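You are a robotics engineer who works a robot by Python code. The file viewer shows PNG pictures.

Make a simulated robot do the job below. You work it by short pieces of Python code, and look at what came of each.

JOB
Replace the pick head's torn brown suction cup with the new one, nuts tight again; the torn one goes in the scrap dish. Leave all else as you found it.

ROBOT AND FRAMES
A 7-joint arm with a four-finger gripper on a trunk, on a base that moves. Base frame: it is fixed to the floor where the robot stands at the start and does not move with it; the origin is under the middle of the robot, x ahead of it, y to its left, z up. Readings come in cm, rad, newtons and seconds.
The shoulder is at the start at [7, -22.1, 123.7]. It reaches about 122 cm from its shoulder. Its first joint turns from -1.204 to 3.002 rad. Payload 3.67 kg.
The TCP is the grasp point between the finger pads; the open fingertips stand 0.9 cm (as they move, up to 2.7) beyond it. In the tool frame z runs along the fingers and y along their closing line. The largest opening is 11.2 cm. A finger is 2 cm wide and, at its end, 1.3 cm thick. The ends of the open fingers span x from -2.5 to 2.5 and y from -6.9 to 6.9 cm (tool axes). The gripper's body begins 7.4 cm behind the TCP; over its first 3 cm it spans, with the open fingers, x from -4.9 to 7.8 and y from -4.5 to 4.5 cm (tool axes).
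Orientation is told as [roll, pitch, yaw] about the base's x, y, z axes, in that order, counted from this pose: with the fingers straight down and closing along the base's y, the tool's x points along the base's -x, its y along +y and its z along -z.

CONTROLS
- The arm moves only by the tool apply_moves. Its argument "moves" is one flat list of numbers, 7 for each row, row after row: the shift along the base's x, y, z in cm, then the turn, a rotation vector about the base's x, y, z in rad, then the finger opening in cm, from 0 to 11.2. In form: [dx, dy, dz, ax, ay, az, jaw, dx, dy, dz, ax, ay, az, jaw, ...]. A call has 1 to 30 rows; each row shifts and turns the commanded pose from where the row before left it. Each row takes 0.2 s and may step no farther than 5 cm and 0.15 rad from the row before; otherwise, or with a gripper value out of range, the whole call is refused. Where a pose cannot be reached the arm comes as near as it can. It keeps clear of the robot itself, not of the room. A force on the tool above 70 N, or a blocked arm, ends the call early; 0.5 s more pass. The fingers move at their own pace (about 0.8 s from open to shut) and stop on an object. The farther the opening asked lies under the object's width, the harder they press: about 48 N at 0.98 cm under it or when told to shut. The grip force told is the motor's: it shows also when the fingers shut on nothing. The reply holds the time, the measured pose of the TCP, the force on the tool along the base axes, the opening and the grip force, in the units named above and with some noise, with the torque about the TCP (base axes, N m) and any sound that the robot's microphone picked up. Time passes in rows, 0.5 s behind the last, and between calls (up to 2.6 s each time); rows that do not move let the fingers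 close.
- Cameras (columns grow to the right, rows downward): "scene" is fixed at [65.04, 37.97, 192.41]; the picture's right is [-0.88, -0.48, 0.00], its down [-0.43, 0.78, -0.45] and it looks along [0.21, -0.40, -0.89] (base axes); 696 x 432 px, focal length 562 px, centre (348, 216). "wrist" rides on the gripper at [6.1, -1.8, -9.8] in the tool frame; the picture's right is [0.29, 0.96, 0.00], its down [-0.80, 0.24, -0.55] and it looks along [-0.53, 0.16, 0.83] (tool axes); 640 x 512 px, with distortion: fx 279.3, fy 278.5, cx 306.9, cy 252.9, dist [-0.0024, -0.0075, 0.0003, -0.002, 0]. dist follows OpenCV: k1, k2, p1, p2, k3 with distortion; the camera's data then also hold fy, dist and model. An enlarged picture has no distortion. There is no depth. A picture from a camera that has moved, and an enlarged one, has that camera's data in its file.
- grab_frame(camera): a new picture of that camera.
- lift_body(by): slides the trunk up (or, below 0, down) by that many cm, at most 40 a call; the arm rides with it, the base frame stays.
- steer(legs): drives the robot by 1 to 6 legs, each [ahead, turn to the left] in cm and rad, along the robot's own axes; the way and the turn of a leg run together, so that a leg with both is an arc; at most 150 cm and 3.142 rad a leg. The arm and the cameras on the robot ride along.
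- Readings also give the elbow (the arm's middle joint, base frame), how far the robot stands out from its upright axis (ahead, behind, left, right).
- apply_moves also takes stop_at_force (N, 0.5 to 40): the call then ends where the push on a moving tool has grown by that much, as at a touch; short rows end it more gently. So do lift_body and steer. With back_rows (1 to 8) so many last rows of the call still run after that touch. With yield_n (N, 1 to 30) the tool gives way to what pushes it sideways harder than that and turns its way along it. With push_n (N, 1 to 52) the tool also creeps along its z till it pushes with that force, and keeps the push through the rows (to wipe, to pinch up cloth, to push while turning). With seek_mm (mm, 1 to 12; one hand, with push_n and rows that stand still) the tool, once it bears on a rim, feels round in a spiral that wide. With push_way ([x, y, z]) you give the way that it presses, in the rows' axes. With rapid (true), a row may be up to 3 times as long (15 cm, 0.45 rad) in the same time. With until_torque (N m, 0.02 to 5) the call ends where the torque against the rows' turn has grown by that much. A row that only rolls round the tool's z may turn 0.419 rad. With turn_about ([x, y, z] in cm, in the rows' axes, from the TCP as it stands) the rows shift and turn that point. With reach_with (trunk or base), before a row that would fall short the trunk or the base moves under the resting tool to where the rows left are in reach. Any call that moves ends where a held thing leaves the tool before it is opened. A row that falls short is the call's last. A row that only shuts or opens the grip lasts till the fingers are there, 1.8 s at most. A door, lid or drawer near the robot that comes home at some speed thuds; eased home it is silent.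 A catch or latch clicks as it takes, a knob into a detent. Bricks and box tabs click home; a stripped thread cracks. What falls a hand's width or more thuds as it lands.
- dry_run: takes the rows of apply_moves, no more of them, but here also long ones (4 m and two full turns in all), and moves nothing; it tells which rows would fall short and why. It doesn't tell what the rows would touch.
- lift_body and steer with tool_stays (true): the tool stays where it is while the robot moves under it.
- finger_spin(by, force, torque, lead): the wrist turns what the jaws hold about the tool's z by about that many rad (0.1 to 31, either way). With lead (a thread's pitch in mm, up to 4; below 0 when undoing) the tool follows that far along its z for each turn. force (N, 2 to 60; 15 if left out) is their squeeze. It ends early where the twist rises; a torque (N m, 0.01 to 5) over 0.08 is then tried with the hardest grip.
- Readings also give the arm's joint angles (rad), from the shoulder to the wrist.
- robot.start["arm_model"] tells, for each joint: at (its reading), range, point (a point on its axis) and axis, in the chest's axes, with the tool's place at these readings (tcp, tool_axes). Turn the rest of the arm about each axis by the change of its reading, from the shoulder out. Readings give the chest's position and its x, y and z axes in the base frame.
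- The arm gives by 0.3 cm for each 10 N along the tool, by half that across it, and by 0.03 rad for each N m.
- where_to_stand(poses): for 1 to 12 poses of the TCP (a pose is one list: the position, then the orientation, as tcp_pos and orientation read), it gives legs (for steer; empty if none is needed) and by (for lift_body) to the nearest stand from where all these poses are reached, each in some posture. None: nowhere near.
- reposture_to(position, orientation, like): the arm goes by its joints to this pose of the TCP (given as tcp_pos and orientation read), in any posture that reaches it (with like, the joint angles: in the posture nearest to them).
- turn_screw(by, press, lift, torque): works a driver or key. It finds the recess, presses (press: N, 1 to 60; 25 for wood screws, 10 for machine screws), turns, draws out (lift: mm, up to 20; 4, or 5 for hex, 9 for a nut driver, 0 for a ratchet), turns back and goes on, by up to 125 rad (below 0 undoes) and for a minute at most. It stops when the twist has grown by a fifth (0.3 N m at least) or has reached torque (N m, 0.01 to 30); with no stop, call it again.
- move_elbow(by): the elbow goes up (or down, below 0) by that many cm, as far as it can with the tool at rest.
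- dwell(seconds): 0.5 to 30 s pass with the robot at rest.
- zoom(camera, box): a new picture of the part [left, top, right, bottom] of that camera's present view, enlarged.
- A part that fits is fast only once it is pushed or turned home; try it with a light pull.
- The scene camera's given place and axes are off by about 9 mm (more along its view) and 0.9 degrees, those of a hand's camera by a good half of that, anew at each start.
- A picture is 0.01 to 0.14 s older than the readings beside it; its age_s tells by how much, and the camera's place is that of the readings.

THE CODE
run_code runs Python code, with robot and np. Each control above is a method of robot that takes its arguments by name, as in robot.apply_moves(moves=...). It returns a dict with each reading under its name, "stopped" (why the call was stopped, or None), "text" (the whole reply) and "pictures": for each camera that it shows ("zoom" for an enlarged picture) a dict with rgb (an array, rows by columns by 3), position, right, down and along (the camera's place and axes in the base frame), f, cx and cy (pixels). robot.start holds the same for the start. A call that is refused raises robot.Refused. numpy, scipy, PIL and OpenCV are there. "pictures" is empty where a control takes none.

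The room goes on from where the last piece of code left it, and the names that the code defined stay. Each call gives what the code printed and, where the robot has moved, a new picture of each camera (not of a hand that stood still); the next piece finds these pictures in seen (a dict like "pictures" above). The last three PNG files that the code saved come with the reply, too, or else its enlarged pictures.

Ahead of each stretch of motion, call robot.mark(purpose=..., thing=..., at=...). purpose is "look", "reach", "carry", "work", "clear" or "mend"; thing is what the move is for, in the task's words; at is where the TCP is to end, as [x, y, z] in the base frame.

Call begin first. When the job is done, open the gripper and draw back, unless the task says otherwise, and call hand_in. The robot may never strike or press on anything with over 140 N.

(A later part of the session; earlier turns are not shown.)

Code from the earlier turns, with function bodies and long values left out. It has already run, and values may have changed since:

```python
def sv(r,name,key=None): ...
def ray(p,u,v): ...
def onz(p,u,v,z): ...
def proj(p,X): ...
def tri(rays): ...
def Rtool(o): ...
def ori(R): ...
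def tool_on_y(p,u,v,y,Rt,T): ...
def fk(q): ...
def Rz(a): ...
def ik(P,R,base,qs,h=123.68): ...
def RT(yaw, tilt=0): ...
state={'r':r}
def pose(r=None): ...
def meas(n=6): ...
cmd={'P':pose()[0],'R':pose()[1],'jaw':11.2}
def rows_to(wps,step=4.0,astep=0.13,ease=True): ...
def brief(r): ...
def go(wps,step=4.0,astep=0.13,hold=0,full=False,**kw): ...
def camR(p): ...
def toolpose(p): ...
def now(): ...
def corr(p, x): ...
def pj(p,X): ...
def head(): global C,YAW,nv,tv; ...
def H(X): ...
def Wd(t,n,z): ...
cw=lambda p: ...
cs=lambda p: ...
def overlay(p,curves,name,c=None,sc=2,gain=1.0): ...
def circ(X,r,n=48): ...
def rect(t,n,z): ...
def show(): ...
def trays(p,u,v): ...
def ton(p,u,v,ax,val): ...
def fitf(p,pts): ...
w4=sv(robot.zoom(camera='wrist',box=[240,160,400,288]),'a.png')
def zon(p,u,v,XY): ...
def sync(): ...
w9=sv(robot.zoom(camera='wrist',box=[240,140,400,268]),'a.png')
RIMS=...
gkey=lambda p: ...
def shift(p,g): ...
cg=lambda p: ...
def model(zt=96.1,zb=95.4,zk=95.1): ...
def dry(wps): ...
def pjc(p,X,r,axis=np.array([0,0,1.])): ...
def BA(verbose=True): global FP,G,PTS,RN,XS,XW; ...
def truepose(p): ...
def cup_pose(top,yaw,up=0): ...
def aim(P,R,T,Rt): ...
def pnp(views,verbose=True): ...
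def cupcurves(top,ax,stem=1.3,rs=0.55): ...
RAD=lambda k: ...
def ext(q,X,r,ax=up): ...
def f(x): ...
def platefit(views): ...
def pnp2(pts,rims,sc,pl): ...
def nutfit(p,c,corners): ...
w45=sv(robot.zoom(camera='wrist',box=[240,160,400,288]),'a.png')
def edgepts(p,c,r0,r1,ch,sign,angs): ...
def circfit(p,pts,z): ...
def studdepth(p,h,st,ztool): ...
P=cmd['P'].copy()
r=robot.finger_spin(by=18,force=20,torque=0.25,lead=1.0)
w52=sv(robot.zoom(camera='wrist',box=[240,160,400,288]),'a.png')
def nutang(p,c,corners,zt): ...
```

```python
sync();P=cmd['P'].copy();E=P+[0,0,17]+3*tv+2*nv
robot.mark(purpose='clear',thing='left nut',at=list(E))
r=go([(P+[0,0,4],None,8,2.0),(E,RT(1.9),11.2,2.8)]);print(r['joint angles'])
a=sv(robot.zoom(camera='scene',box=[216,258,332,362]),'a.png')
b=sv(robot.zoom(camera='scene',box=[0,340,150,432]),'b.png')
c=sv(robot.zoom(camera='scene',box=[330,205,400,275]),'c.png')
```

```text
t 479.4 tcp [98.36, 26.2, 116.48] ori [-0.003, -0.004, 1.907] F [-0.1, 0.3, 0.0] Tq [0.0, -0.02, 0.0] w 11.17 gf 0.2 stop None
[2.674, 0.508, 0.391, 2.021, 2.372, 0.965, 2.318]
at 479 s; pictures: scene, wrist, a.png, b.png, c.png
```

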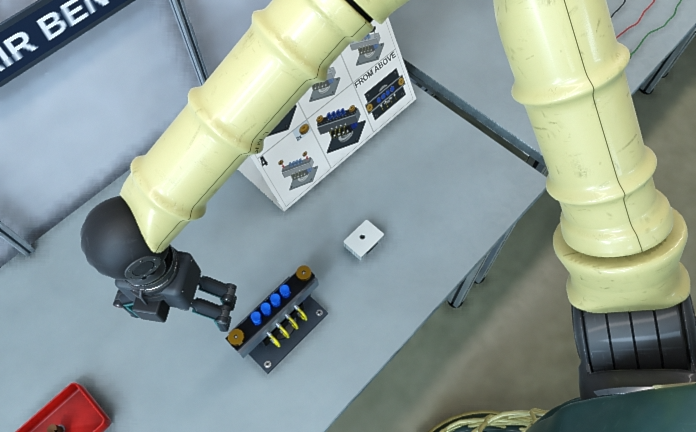

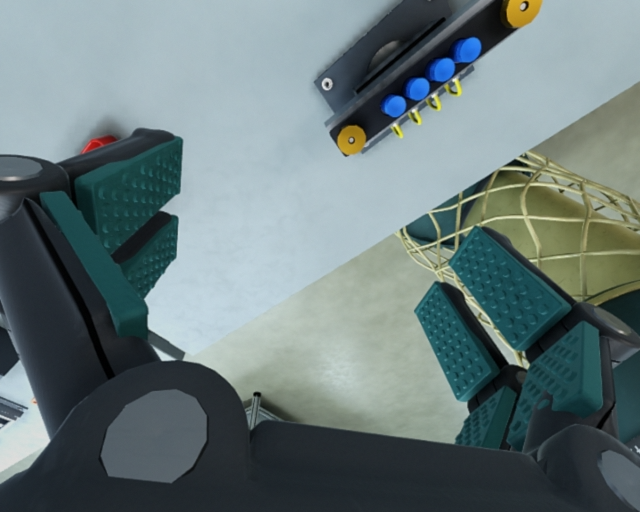

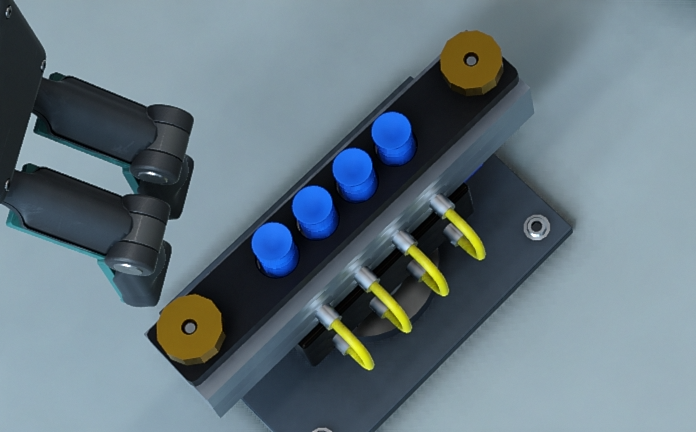

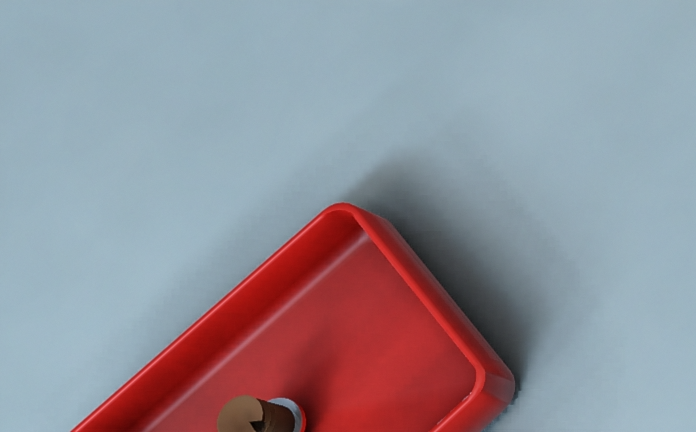

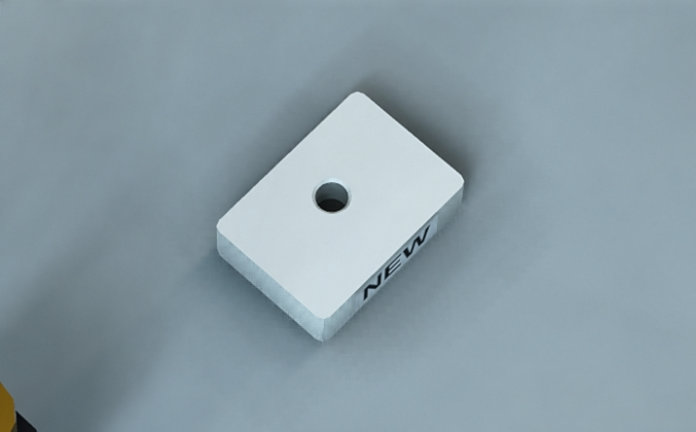

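Request:
hand_in()

```text
Handed in.
```

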